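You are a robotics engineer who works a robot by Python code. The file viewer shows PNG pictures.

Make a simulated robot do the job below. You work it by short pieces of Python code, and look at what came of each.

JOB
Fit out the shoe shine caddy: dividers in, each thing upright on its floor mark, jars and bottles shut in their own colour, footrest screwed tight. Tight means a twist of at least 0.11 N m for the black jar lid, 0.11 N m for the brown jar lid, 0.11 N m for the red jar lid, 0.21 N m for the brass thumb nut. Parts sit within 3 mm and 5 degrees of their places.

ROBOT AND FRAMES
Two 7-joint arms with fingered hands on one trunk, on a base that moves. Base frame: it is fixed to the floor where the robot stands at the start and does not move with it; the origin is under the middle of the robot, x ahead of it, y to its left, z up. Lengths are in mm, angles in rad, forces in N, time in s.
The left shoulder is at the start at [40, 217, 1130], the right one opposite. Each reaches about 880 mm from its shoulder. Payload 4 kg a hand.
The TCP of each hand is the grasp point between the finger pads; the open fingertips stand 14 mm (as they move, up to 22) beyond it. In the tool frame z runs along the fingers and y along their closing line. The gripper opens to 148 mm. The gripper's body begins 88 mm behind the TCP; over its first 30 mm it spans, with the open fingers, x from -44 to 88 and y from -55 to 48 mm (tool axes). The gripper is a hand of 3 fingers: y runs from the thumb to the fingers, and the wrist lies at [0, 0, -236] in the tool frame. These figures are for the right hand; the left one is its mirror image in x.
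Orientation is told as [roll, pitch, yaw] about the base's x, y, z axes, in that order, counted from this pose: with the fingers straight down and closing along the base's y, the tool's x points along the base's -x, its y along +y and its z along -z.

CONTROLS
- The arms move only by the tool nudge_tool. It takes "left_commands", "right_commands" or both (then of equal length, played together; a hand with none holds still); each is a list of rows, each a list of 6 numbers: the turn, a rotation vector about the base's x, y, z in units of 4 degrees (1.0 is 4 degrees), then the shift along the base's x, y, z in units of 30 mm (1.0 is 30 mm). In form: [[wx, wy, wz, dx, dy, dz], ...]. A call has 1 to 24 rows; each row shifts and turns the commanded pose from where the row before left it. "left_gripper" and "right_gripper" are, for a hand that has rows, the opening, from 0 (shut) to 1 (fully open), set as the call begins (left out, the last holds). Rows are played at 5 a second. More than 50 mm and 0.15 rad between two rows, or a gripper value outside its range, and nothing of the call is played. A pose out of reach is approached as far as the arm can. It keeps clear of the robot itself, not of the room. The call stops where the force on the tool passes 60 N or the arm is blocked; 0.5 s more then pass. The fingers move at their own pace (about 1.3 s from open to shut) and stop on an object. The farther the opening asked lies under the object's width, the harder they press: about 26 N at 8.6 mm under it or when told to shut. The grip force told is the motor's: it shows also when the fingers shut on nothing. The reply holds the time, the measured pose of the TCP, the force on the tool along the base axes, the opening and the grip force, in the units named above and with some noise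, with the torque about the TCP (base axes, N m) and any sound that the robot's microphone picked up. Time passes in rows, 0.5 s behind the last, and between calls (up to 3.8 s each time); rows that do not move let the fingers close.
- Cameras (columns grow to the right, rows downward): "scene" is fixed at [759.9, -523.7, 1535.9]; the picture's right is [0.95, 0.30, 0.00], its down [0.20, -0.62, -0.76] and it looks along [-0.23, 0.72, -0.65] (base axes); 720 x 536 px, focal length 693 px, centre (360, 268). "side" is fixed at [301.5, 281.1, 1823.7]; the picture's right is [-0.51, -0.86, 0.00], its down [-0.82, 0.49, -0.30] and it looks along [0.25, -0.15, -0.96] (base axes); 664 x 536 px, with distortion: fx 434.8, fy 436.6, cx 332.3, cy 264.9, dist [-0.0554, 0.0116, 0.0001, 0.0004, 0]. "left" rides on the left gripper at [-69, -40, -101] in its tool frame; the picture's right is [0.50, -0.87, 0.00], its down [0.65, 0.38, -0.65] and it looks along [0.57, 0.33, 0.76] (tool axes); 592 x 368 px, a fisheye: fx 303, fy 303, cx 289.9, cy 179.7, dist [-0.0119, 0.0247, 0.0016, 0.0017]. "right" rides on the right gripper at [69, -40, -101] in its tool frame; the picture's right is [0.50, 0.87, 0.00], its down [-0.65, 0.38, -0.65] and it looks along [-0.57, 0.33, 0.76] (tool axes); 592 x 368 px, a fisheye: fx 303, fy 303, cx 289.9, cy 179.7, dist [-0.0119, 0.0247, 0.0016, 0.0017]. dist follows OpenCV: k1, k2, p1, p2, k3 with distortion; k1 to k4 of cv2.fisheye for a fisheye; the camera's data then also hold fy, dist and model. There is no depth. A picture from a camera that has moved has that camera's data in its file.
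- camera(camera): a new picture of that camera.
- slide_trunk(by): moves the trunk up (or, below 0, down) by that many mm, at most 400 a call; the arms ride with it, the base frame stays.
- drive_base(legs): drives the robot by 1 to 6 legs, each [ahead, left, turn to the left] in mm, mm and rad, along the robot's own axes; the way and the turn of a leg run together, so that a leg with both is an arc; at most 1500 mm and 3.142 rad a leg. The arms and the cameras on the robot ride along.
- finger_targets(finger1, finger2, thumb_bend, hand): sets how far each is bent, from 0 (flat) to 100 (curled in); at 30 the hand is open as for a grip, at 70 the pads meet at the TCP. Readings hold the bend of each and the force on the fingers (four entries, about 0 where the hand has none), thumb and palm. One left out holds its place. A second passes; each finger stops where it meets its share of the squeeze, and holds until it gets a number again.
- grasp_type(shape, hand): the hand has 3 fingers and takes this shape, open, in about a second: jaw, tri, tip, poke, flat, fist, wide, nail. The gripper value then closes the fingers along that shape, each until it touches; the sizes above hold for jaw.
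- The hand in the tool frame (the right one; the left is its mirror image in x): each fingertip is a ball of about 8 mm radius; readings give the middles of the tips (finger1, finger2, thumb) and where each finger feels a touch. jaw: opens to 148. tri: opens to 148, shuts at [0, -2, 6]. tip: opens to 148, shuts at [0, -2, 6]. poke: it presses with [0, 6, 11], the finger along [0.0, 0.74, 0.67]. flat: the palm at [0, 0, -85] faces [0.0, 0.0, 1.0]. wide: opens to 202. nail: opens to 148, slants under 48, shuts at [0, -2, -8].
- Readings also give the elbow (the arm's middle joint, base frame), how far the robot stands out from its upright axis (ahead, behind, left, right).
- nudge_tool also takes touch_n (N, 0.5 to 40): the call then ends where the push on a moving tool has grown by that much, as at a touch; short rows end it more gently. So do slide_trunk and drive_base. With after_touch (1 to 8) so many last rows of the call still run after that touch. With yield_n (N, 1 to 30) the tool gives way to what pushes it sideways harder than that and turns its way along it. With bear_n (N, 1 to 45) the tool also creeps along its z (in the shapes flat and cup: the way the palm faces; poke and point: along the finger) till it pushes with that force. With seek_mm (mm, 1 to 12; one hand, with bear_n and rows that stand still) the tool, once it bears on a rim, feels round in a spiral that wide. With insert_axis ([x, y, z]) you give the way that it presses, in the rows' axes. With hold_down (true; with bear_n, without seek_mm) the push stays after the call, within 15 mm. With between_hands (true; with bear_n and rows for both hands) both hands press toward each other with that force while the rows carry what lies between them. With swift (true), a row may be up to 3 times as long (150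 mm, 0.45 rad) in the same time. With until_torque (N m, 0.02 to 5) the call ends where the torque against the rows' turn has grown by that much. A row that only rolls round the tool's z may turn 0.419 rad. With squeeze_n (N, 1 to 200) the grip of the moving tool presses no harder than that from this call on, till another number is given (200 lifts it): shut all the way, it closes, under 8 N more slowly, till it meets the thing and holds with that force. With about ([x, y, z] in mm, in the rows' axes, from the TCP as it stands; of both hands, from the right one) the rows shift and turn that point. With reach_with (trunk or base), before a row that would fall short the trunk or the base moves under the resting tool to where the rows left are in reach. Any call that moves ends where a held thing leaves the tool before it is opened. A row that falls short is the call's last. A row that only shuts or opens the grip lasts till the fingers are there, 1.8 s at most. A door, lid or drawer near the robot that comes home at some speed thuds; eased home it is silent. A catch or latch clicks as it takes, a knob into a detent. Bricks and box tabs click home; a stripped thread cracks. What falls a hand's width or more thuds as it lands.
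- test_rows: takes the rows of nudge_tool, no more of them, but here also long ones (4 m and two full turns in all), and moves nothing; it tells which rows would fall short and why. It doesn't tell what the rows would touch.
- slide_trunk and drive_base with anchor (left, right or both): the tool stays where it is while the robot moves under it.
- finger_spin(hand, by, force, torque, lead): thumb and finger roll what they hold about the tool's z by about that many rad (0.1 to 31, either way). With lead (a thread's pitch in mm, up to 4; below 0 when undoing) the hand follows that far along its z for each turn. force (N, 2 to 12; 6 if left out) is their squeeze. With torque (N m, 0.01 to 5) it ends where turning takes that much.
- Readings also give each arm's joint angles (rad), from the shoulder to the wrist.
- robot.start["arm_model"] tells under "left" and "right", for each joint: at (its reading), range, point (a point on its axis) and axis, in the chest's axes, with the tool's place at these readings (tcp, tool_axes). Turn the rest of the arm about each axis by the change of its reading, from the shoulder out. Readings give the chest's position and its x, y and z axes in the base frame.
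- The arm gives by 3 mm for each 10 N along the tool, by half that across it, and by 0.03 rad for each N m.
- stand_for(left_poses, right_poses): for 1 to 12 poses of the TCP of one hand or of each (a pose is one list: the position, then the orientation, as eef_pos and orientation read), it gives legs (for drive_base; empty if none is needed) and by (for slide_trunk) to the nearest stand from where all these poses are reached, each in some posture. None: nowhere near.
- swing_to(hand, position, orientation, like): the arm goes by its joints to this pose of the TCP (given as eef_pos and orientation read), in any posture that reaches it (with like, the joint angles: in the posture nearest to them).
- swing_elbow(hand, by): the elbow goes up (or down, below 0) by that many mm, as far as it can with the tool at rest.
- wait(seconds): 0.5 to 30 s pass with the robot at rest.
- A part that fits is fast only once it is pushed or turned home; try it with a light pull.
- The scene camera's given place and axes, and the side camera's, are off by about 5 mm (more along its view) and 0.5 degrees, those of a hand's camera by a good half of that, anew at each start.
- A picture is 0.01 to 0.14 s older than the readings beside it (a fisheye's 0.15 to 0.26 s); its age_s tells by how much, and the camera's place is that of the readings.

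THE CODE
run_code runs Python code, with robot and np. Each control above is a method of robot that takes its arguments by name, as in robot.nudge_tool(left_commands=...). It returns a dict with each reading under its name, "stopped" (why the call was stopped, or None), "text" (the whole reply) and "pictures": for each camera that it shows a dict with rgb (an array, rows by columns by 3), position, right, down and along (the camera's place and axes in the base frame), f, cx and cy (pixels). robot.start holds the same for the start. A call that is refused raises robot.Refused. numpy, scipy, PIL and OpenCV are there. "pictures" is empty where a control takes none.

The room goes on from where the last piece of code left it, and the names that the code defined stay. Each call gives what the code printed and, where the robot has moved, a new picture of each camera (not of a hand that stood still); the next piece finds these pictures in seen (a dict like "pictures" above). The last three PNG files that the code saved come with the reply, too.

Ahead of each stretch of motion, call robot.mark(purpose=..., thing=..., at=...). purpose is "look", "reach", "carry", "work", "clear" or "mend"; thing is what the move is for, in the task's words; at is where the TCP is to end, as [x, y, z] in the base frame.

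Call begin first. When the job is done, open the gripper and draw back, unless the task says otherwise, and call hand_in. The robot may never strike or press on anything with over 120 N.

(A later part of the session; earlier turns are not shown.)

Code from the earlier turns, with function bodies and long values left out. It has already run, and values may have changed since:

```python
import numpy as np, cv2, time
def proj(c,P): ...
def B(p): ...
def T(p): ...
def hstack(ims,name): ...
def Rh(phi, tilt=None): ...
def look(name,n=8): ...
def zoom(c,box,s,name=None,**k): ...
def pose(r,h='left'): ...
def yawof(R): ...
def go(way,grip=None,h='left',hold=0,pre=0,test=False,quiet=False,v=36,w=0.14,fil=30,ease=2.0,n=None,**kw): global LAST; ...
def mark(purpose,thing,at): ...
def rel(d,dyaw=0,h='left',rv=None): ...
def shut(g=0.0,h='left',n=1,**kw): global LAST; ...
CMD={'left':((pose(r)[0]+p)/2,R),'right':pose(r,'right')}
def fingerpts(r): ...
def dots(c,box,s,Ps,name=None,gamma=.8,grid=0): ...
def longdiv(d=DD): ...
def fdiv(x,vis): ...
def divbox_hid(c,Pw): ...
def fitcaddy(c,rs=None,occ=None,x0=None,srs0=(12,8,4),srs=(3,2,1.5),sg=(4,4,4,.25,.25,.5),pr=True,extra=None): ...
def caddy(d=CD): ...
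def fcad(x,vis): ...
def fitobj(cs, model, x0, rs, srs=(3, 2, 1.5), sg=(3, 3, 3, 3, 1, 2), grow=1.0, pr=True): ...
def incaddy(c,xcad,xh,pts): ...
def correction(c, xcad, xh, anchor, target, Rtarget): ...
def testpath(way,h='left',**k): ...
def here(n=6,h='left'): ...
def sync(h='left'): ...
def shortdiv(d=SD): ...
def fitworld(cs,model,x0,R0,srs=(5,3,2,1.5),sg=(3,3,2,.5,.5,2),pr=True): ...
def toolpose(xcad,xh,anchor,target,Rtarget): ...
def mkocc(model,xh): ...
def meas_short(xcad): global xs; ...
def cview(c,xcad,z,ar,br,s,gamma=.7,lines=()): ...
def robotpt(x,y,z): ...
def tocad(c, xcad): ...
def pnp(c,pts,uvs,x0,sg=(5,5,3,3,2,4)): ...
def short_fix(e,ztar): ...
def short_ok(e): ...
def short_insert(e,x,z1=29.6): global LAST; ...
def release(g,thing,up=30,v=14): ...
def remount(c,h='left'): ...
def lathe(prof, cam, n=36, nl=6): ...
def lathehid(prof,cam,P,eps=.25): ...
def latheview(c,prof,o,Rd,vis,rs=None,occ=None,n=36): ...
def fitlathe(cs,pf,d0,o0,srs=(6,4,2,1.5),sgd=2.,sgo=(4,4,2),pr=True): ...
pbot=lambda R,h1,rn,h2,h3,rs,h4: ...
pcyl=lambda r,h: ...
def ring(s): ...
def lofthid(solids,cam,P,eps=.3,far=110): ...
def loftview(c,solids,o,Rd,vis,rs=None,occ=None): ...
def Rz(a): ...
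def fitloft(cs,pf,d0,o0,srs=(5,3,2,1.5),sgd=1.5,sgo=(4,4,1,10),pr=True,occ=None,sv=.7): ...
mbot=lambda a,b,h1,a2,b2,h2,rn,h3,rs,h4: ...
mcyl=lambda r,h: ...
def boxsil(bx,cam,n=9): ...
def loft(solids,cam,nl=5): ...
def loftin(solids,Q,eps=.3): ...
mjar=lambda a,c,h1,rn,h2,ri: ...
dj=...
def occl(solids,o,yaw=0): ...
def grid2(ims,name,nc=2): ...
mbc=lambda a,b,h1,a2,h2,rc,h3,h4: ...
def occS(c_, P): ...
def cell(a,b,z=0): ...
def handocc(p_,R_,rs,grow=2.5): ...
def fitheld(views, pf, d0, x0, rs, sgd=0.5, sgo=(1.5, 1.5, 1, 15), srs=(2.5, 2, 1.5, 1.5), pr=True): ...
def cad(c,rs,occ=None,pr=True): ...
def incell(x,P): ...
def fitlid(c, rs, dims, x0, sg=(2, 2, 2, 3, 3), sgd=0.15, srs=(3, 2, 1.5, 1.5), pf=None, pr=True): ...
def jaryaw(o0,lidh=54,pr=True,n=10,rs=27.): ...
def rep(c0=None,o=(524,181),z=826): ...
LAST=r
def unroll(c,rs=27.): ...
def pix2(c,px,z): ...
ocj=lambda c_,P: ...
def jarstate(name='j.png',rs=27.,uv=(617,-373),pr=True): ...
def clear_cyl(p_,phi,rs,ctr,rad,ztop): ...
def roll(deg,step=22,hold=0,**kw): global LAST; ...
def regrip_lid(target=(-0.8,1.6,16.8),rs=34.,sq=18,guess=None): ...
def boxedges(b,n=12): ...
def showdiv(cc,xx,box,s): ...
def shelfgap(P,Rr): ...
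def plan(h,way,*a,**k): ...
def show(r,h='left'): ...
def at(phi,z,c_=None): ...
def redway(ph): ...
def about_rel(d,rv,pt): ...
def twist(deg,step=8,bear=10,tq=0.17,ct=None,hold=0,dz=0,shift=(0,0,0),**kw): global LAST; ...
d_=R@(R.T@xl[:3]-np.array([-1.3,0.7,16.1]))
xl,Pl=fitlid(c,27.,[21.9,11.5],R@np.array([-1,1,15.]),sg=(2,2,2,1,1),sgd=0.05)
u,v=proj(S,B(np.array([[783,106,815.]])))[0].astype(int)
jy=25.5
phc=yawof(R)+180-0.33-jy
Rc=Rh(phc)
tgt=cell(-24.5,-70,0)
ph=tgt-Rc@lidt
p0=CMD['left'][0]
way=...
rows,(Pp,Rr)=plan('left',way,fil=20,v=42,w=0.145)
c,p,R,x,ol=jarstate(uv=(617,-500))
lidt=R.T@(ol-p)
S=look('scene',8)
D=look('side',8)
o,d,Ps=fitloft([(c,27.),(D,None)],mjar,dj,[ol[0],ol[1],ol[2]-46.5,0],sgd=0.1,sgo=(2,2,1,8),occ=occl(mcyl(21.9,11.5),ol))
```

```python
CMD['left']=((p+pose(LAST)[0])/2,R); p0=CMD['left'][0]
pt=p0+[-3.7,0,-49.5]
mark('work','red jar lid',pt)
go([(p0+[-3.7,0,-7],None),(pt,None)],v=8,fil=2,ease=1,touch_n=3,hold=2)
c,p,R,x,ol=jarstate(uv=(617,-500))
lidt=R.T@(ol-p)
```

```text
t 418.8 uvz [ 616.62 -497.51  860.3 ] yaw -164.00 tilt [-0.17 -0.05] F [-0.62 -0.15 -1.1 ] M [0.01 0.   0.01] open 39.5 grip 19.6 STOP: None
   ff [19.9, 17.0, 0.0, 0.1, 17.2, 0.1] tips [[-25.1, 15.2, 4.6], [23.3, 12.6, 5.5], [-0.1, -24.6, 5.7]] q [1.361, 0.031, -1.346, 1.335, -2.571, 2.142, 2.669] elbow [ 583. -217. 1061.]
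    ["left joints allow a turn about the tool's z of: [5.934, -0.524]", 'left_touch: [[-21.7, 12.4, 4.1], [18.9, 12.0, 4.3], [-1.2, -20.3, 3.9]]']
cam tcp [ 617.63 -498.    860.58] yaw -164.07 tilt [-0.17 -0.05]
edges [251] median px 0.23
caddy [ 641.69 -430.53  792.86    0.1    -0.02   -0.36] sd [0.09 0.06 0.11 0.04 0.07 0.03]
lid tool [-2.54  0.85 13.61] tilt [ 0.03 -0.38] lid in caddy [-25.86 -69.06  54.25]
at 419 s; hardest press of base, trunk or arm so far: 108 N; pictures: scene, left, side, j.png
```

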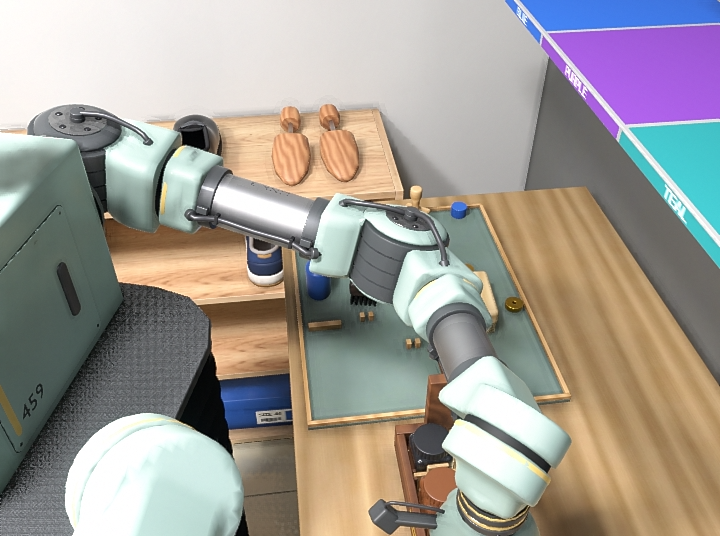

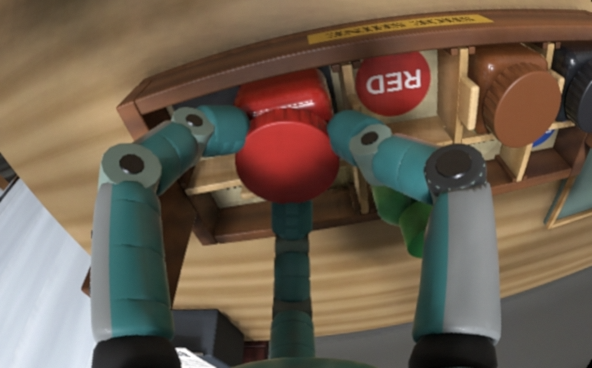

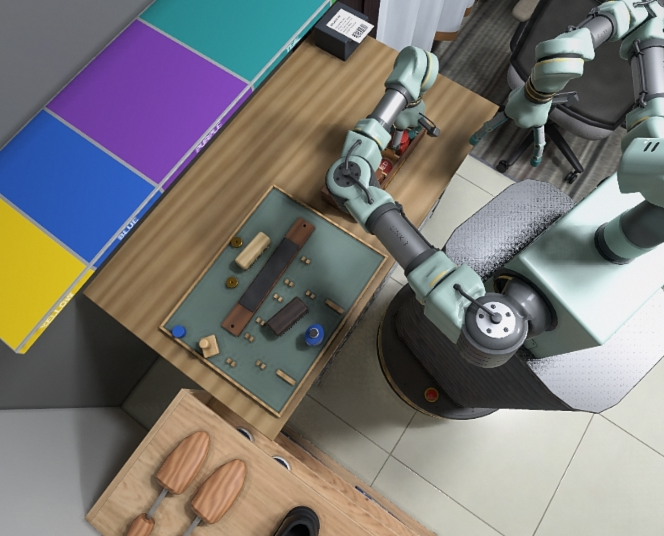

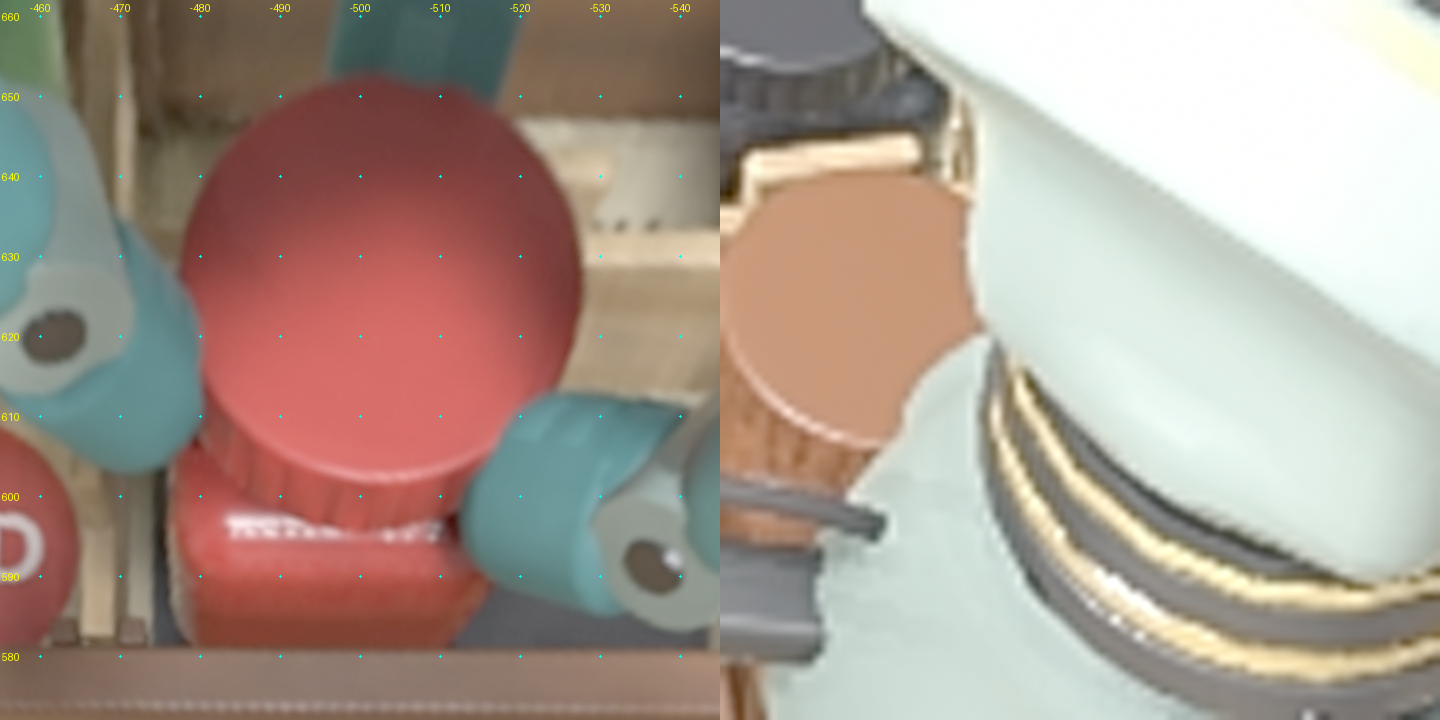

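```python
twist(144,step=6,bear=0,tq=0.16,dz=-0.75,shift=(1.2,0,0))
c,p,R,x,ol=jarstate(uv=(617,-500))
```

```text
t 424.2 uvz [ 617.45 -503.3   858.5 ] yaw 52.18 tilt [0.12 0.06] F [ 5.37 -0.08 -1.4 ] M [-0.01 -0.15  0.02] open 38.7 grip 20.1 STOP: None
   ff [22.1, 14.9, 0.0, 0.0, 18.6, 0.0] tips [[-25.3, 13.6, 5.5], [21.5, 12.8, 5.5], [-0.9, -24.8, 5.6]] q [1.555, 0.028, -1.67, 1.321, -2.119, 1.772, 0.386] elbow [ 590. -223. 1128.]
    ["left joints allow a turn about the tool's z of: [3.316, -2.967]", 'left_touch: [[-21.6, 11.8, 5.1], [18.0, 10.8, 4.3], [-1.1, -21.4, 5.0]]']
cam tcp [ 615.51 -501.99  859.54] yaw 52.18 tilt [0.23 0.12]
edges [155] median px 0.25
caddy [ 642.13 -429.93  792.6    -0.06    0.09   -0.82] sd [0.12 0.09 0.16 0.11 0.08 0.07]
lid tool [-3.34 -0.03 13.24] tilt [ 0.53 -0.96] lid in caddy [-23.59 -69.81  53.6 ]
at 424 s; hardest press of base, trunk or arm so far: 108 N; pictures: scene, left, side, j.png
```

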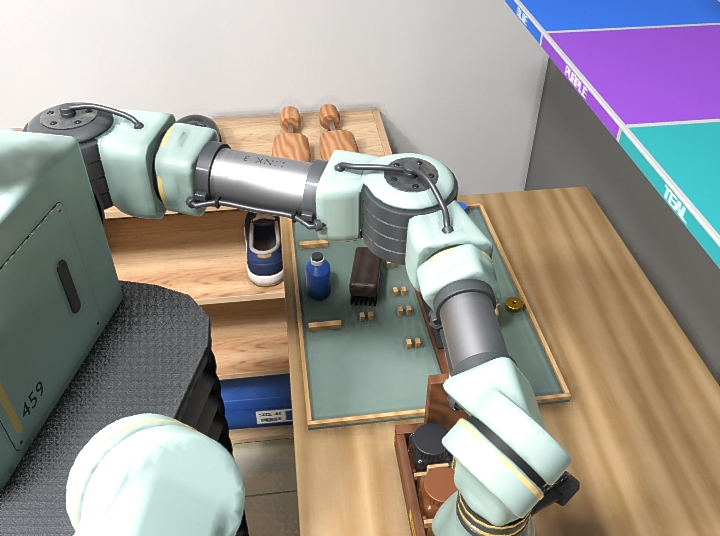

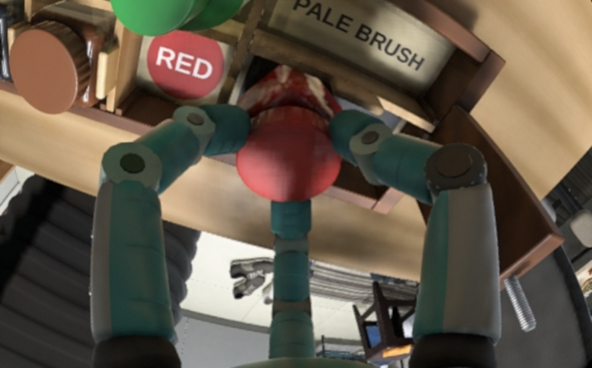

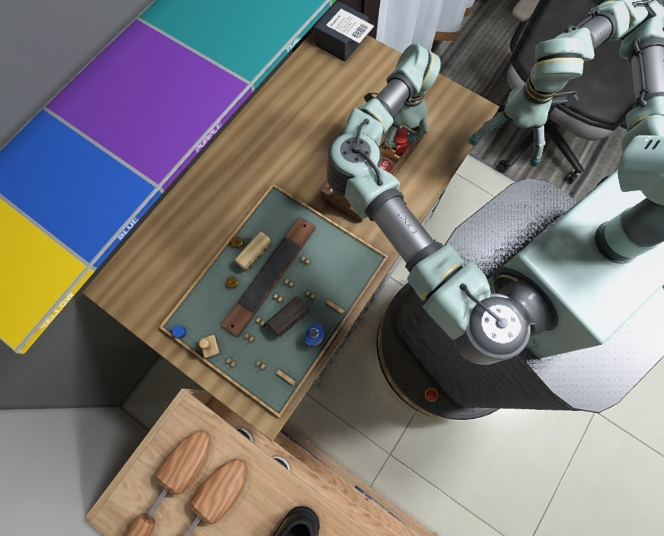

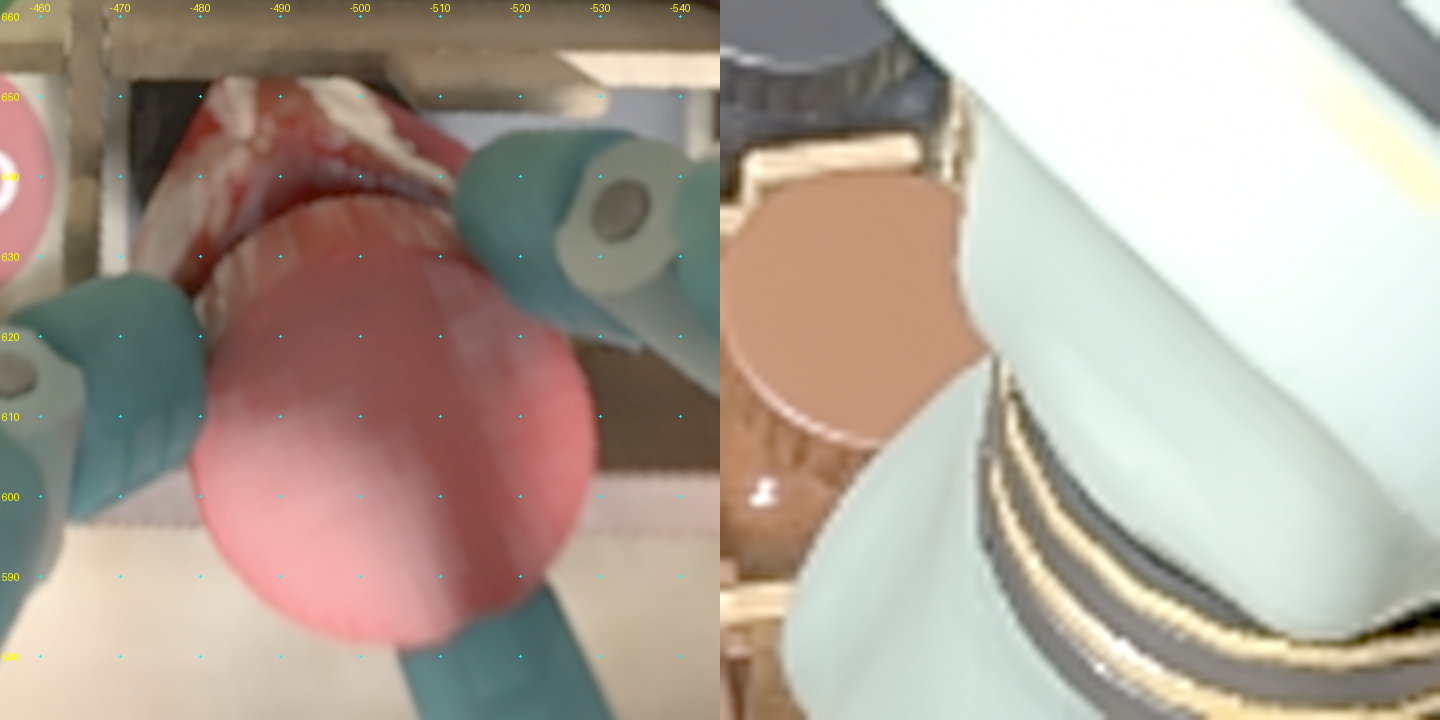

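```python
twist(132,step=6,bear=0,tq=0.15,dz=-0.85,shift=(0.9,0,0))
c,p,R,x,ol=jarstate(uv=(617,-500))
```

```text
t 426.4 uvz [ 616.29 -501.99  859.4 ] yaw 13.22 tilt [0.1  0.08] F [ 1.52  0.18 -1.  ] M [ 0.   -0.11  0.06] open 38.2 grip 20.1 STOP: stopped in row 9 (left hand): the torque grew by the amount asked; the commanded pose is now the measured one
   ff [21.1, 15.2, 0.0, 0.0, 21.4, 0.1] tips [[-25.2, 14.9, 5.5], [22.3, 14.0, 4.5], [0.1, -25.4, 5.1]] q [1.602, 0.024, -1.747, 1.321, -2.014, 1.686, -0.26] elbow [ 587. -223. 1143.]
    ["left joints allow a turn about the tool's z of: [2.793, -3.665]", 'left_touch: [[-22.4, 11.8, 9.0], [18.3, 12.4, 5.0], [-1.0, -21.9, 5.9]]']
cam tcp [ 615.03 -500.03  859.5 ] yaw 13.24 tilt [0.16 0.06]
edges [140] median px 0.35
caddy [ 640.45 -428.66  792.28    0.03    0.12    0.51] sd [0.12 0.07 0.09 0.04 0.1  0.06]
lid tool [-3.37  0.29 13.36] tilt [-1.33 -0.63] lid in caddy [-22.9  -70.08  53.87]
at 426 s; hardest press of base, trunk or arm so far: 108 N; pictures: scene, left, side, j.png
```

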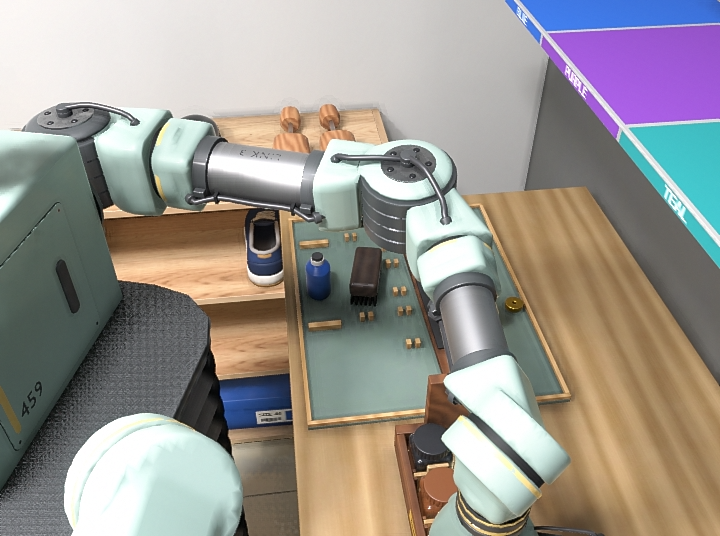

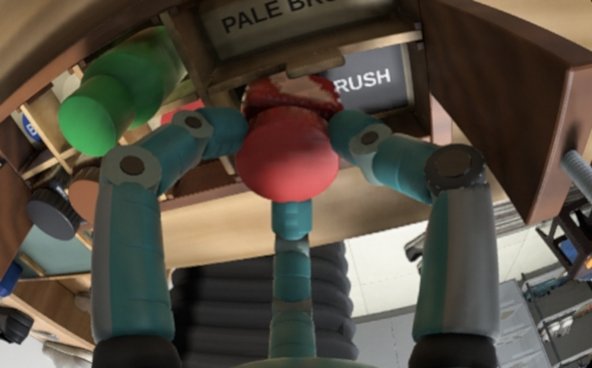

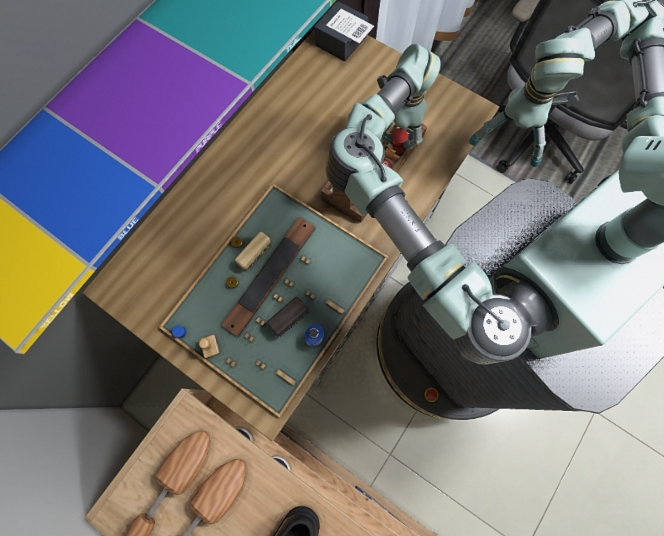

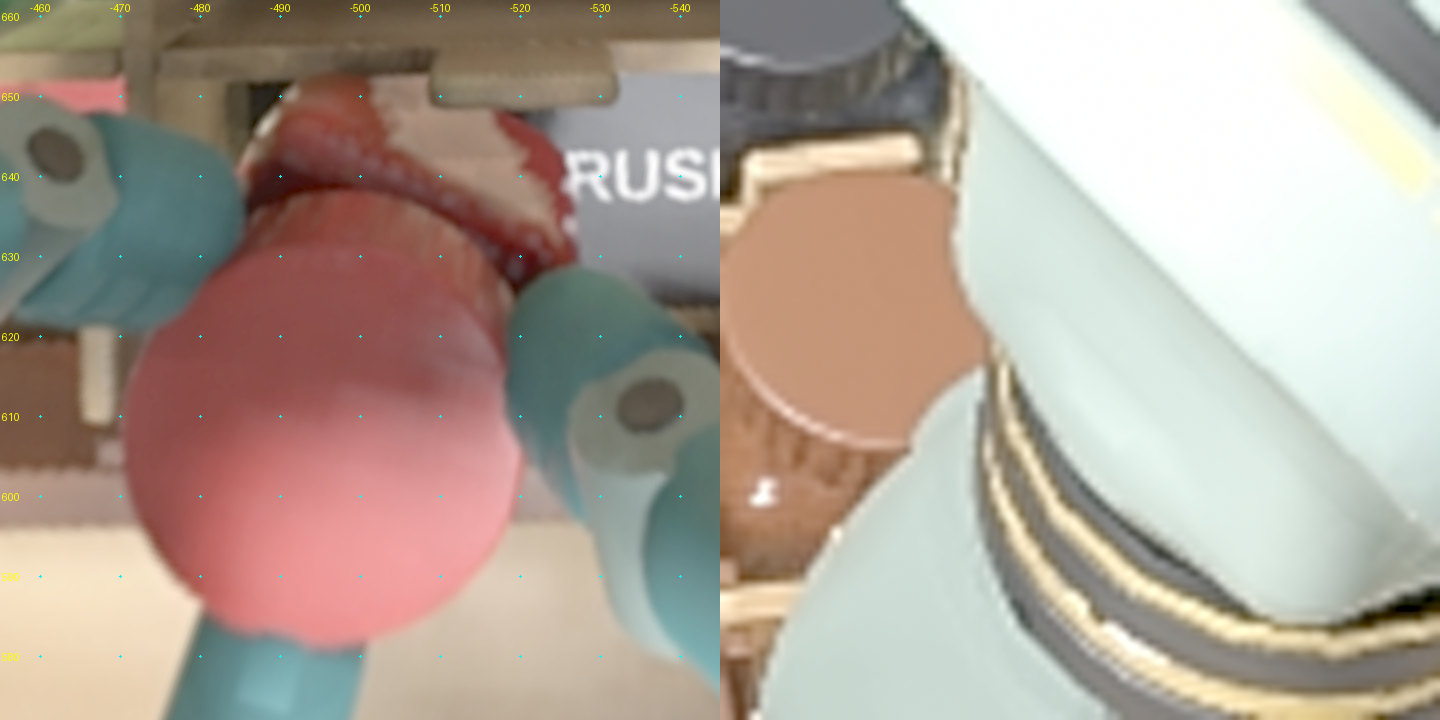

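```python
r=robot.camera(camera='left'); print(r.keys()); print(r['text'])
rs_=[robot.wait(seconds=0.5) for i in range(3)]
for r in rs_: print(r['left_touch'],r['left_fingertips'],r['left_finger forces'],T(r['left_wrist_torque']),T(r['left_ft_force']))
c=look('left',12); D2=look('side',8); S2=look('scene',8)
zoom(c,(200,50,390,170),7,'j.png',gamma=.55,grid=0)
hstack([zoom(D,(310,120,400,230),7,grid=0),zoom(D2,(310,120,400,230),7,grid=0)],'k.png')
hstack([zoom(S,(380,360,480,536),5,grid=0),zoom(S2,(380,360,480,536),5,grid=0)],'m.png')
```

```text
dict_keys(['stopped', 'text', 'taken', 'pictures'])
taken
[[-22.7, 11.9, 9.0], [17.9, 12.3, 4.7], [-0.2, -21.8, 6.5]] [[-25.2, 14.9, 5.5], [22.3, 14.0, 4.5], [0.1, -25.4, 5.1]] [21.1, 15.7, 0.1, 0.0, 21.7, 0.0] [ 0.04 -0.05  0.09] [ 0.26  0.32 -1.6 ]
[[-22.5, 11.8, 9.5], [18.2, 12.6, 4.7], [-0.5, -22.2, 6.1]] [[-25.2, 14.9, 5.5], [22.3, 14.0, 4.5], [0.1, -25.4, 5.1]] [21.1, 15.3, 0.0, 0.0, 22.1, 0.2] [ 0.02 -0.09  0.12] [-0.45 -0.01 -2.  ]
[[-22.1, 12.0, 9.2], [18.4, 12.1, 4.9], [-1.0, -22.4, 7.7]] [[-25.2, 14.9, 5.5], [22.3, 14.0, 4.5], [0.1, -25.4, 5.1]] [20.0, 15.7, 0.0, 0.0, 23.4, 0.0] [-0.03 -0.09  0.16] [-1.01 -0.52 -1.7 ]
at 428 s; hardest press of base, trunk or arm so far: 108 N; pictures: scene, side, j.png, k.png, m.png
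```

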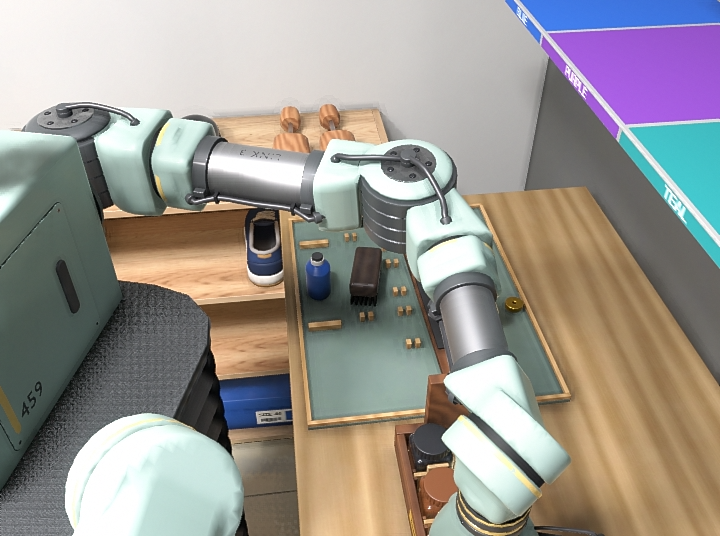

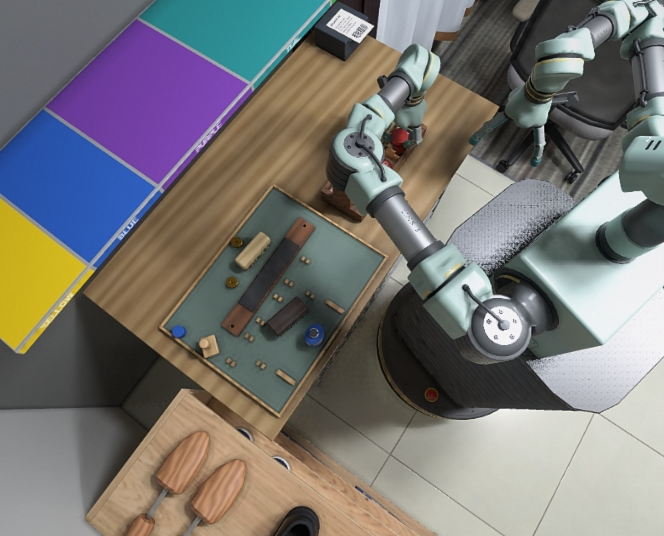

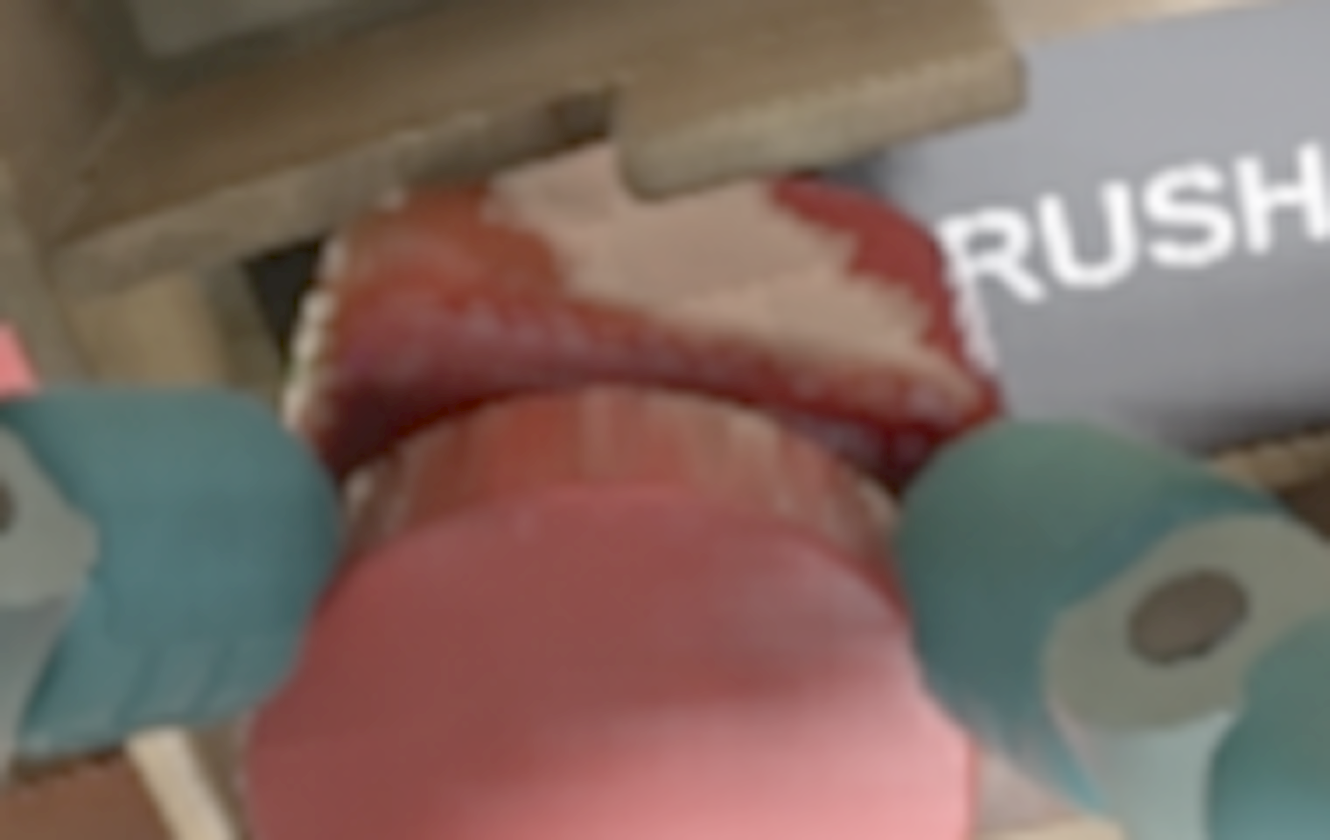

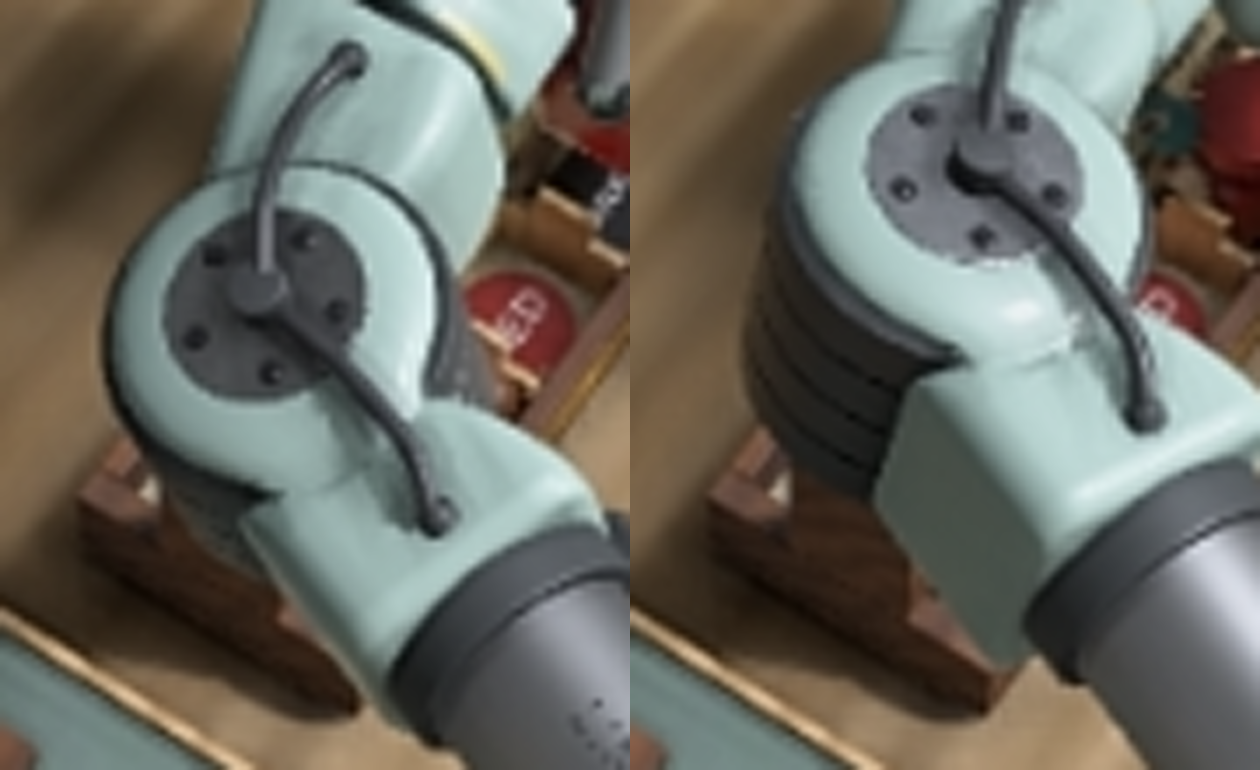

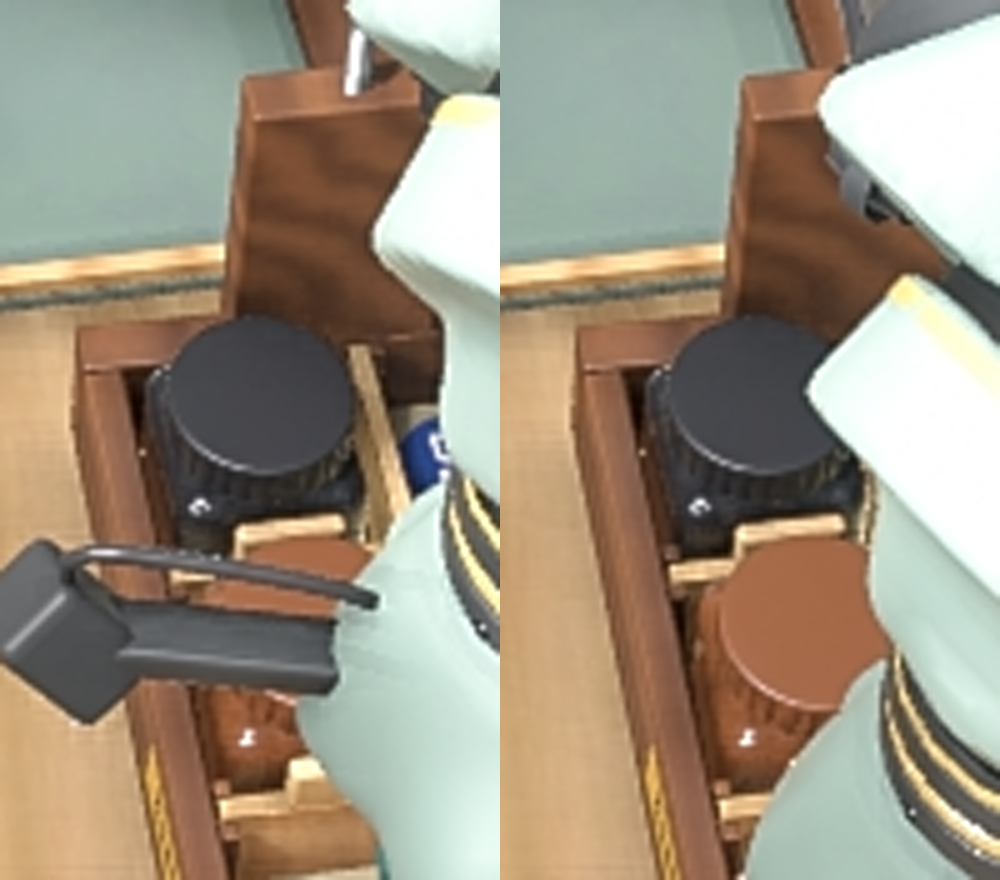

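```python
LAST=rs_[-1]; c,p,R=here(8); CMD['left']=((p+pose(LAST)[0])/2,R)
mark('mend','red jar lid',CMD['left'][0]+[0,0,-8])
go([about_rel([0,0,-1],[0,0,2],lidt),about_rel([0,0,-9.5],[0,0,3],lidt)],v=3,fil=0,ease=0,touch_n=3)
c,p,R,x,ol=jarstate(uv=(617,-500))
```

```text
cam tcp [ 615.4  -500.6   860.21] yaw 12.93 tilt [0.13 0.21]
t 428.9 uvz [ 616.03 -500.65  858.4 ] yaw 14.65 tilt [ 0.12 -0.44] F [-0.23  0.22 -4.6 ] M [ 0.04 -0.06  0.09] open 38.2 grip 19.6 STOP: stopped in row 3 (left hand): the force on the tool changed by as much as was asked; the commanded pose now lies on the row's line, as far along as the tool got
   ff [21.1, 15.0, 0.0, 0.0, 20.6, 0.0] tips [[-25.2, 14.9, 5.5], [22.3, 14.0, 4.5], [0.1, -25.4, 5.1]] q [1.597, 0.031, -1.744, 1.332, -2.019, 1.679, -0.227] elbow [ 588. -222. 1140.]
    ["left joints allow a turn about the tool's z of: [2.793, -3.665]", 'left_touch: [[-23.9, 11.2, 9.3], [18.3, 11.7, 4.9], [-0.8, -21.2, 6.0]]']
cam tcp [ 615.27 -501.05  857.16] yaw 14.60 tilt [ 0.01 -0.34]
edges [198] median px 0.25
caddy [ 641.15 -430.67  791.65   -0.25    0.07   -0.16] sd [0.06 0.06 0.05 0.04 0.07 0.03]
lid tool [-3.39  0.34 13.79] tilt [-0.81  0.04] lid in caddy [-22.55 -69.57  51.38]
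at 429 s; hardest press of base, trunk or arm so far: 108 N; pictures: scene, side, j.png
```

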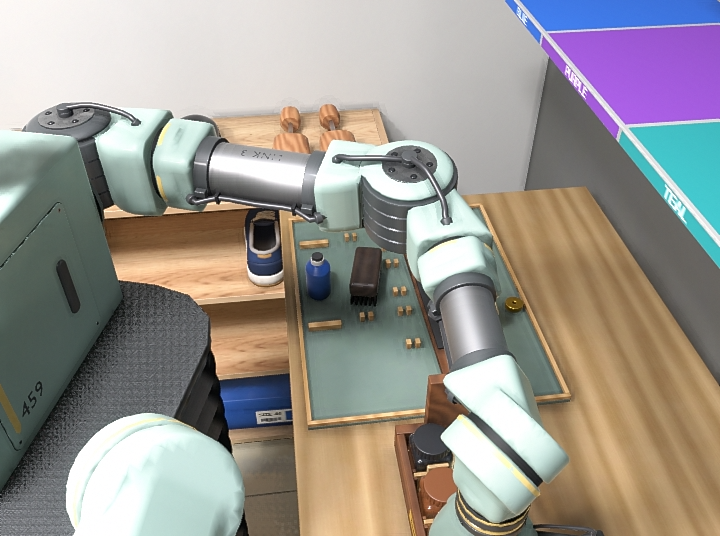

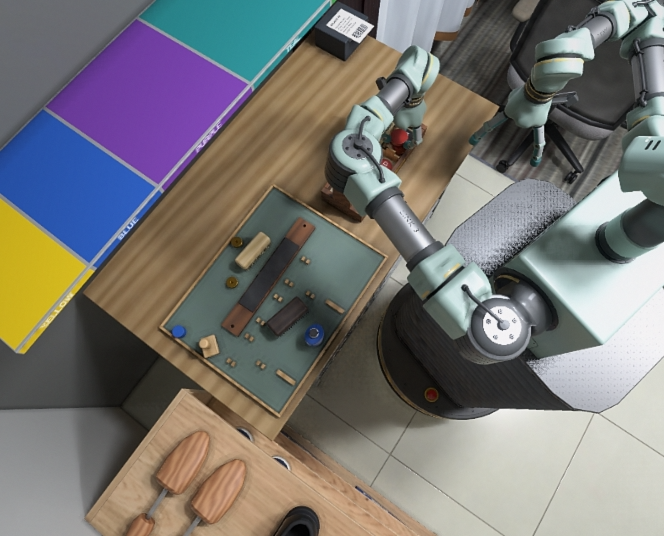

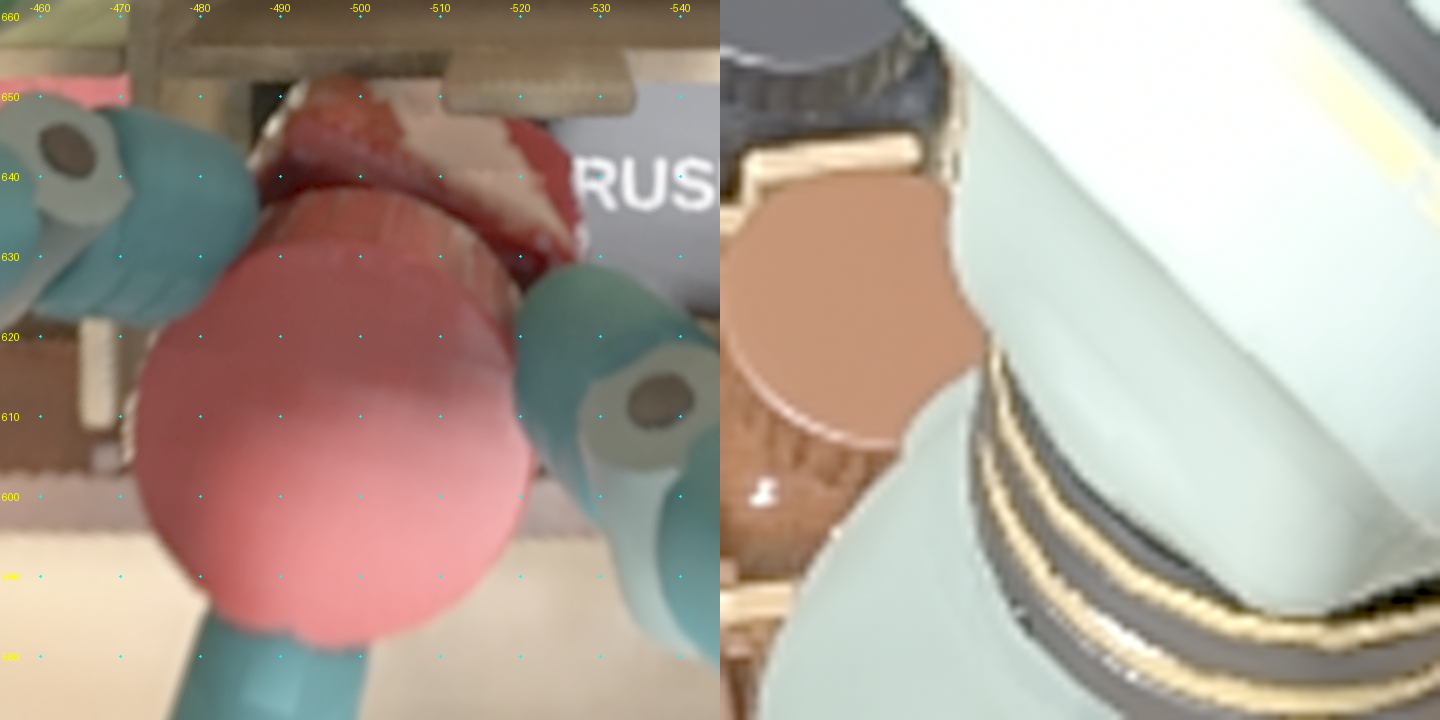

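```python
CMD['left']=((p+pose(LAST)[0])/2,Rh(yawof(R)))
go([about_rel([0,0,0],[0,0,5],lidt),about_rel([0,0,-7.5],[0,0,7],lidt)],v=3,w=0.05,fil=0,ease=0,touch_n=7)
c,p,R,x,ol=jarstate(uv=(617,-500))
```

```text
t 430.6 uvz [ 616.44 -500.96  851.8 ] yaw 22.15 tilt [-0.08 -0.1 ] F [ 0.22  0.23 -1.1 ] M [ 0.   -0.01 -0.01] open 38.7 grip 20.0 STOP: None
   ff [20.2, 16.1, 0.0, 0.0, 23.0, 0.1] tips [[-25.8, 13.7, 5.7], [22.1, 14.9, 4.6], [0.1, -25.4, 5.1]] q [1.581, 0.026, -1.738, 1.318, -2.035, 1.686, -0.106] elbow [ 589. -222. 1136.]
    ["left joints allow a turn about the tool's z of: [2.967, -3.491]", 'left_touch: [[-23.8, 10.9, 7.7], [19.8, 12.5, 7.5], [-0.7, -22.6, 6.7]]']
cam tcp [ 614.6  -502.2   852.26] yaw 22.23 tilt [-0.06 -0.09]
edges [140] median px 0.22
caddy [ 640.11 -431.67  792.71   -0.07   -0.04   -0.22] sd [0.06 0.08 0.06 0.05 0.07 0.03]
lid tool [-3.91  0.26 13.34] tilt [-0.24 -0.29] lid in caddy [-21.7  -68.98  46.14]
at 431 s; hardest press of base, trunk or arm so far: 108 N; pictures: scene, left, side, j.png
```

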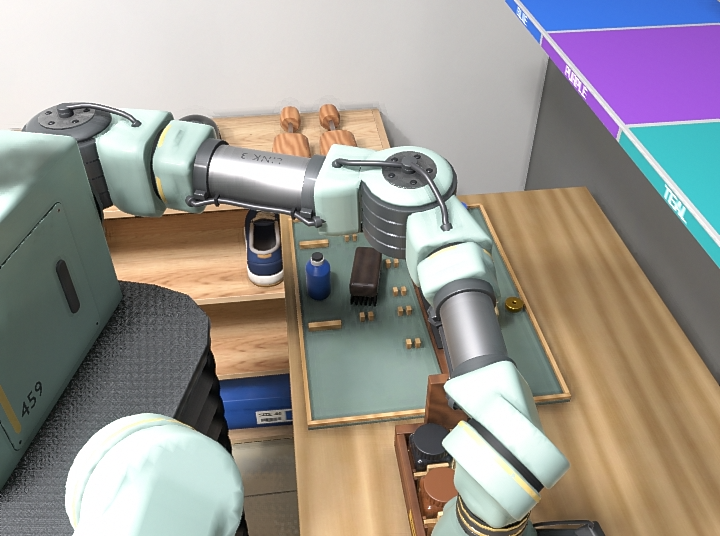

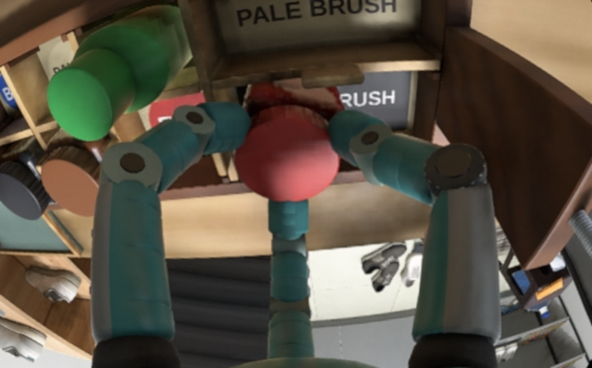

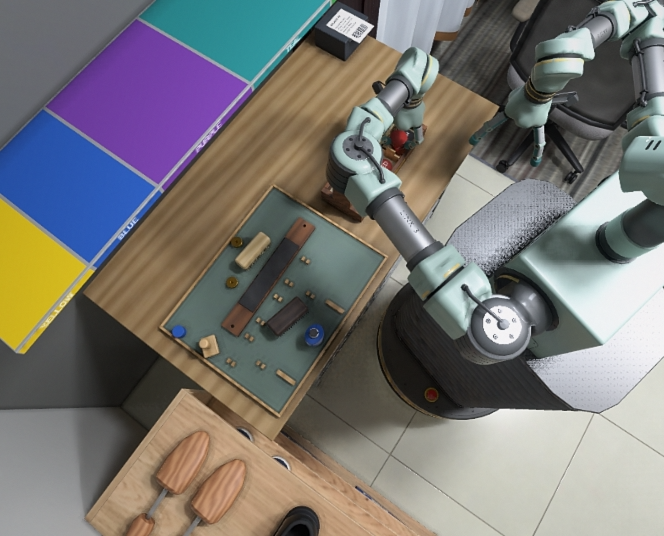

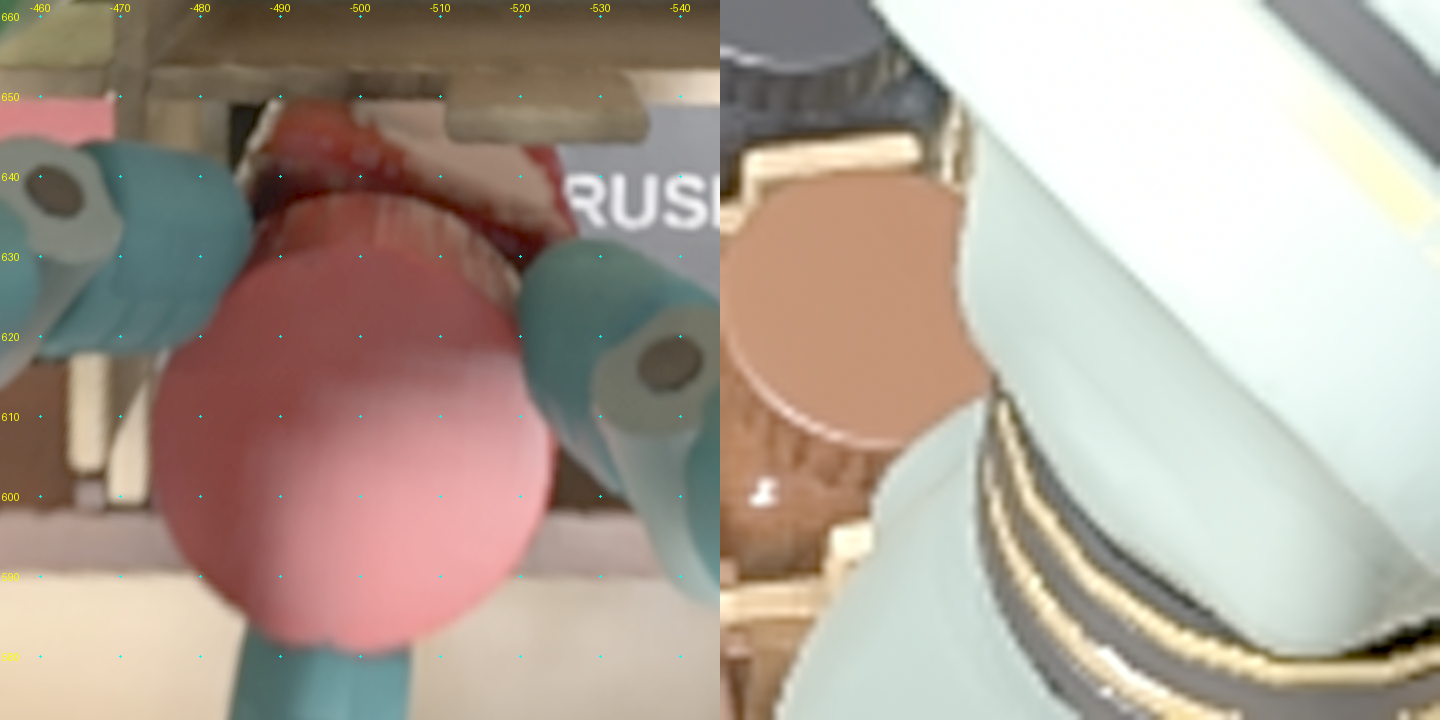

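```python
CMD['left']=((p+pose(LAST)[0])/2,Rh(yawof(R)))
d_=R@np.array([-2.2,-0.4,0]); d_[2]=3.8
go([rel(d_)],grip=0.33,n=2,pre=1,hold=3,ease=0)
c,p,R,x,ol=jarstate(uv=(617,-500),rs=32.5)
```

```text
t 432.6 uvz [ 617.83 -501.05  855.4 ] yaw 22.15 tilt [-0.08 -0.1 ] F [ 0.86 -0.51  0.3 ] M [ 0.    0.01 -0.02] open 48.1 grip 0.0 STOP: None
   ff [0.0, 0.0, 0.1, 0.1, 0.0, 0.1] tips [[-28.4, 16.3, 6.1], [28.4, 16.2, 5.6], [0.1, -31.9, 6.3]] q [1.588, 0.031, -1.737, 1.319, -2.03, 1.691, -0.112] elbow [ 585. -222. 1137.]
    ["left joints allow a turn about the tool's z of: [2.793, -3.491]"]
cam tcp [ 618.01 -500.2   854.17] yaw 22.24 tilt [ 0.08 -0.12]
edges [151] median px 0.26
caddy [ 642.51 -430.46  790.6    -0.14   -0.13   -0.31] sd [0.06 0.08 0.05 0.05 0.07 0.03]
lid tool [-3.83 -0.44 15.42] tilt [ 1.   -2.62] lid in caddy [-20.29 -68.96  48.03]
at 433 s; hardest press of base, trunk or arm so far: 108 N; pictures: scene, left, side, j.png
```

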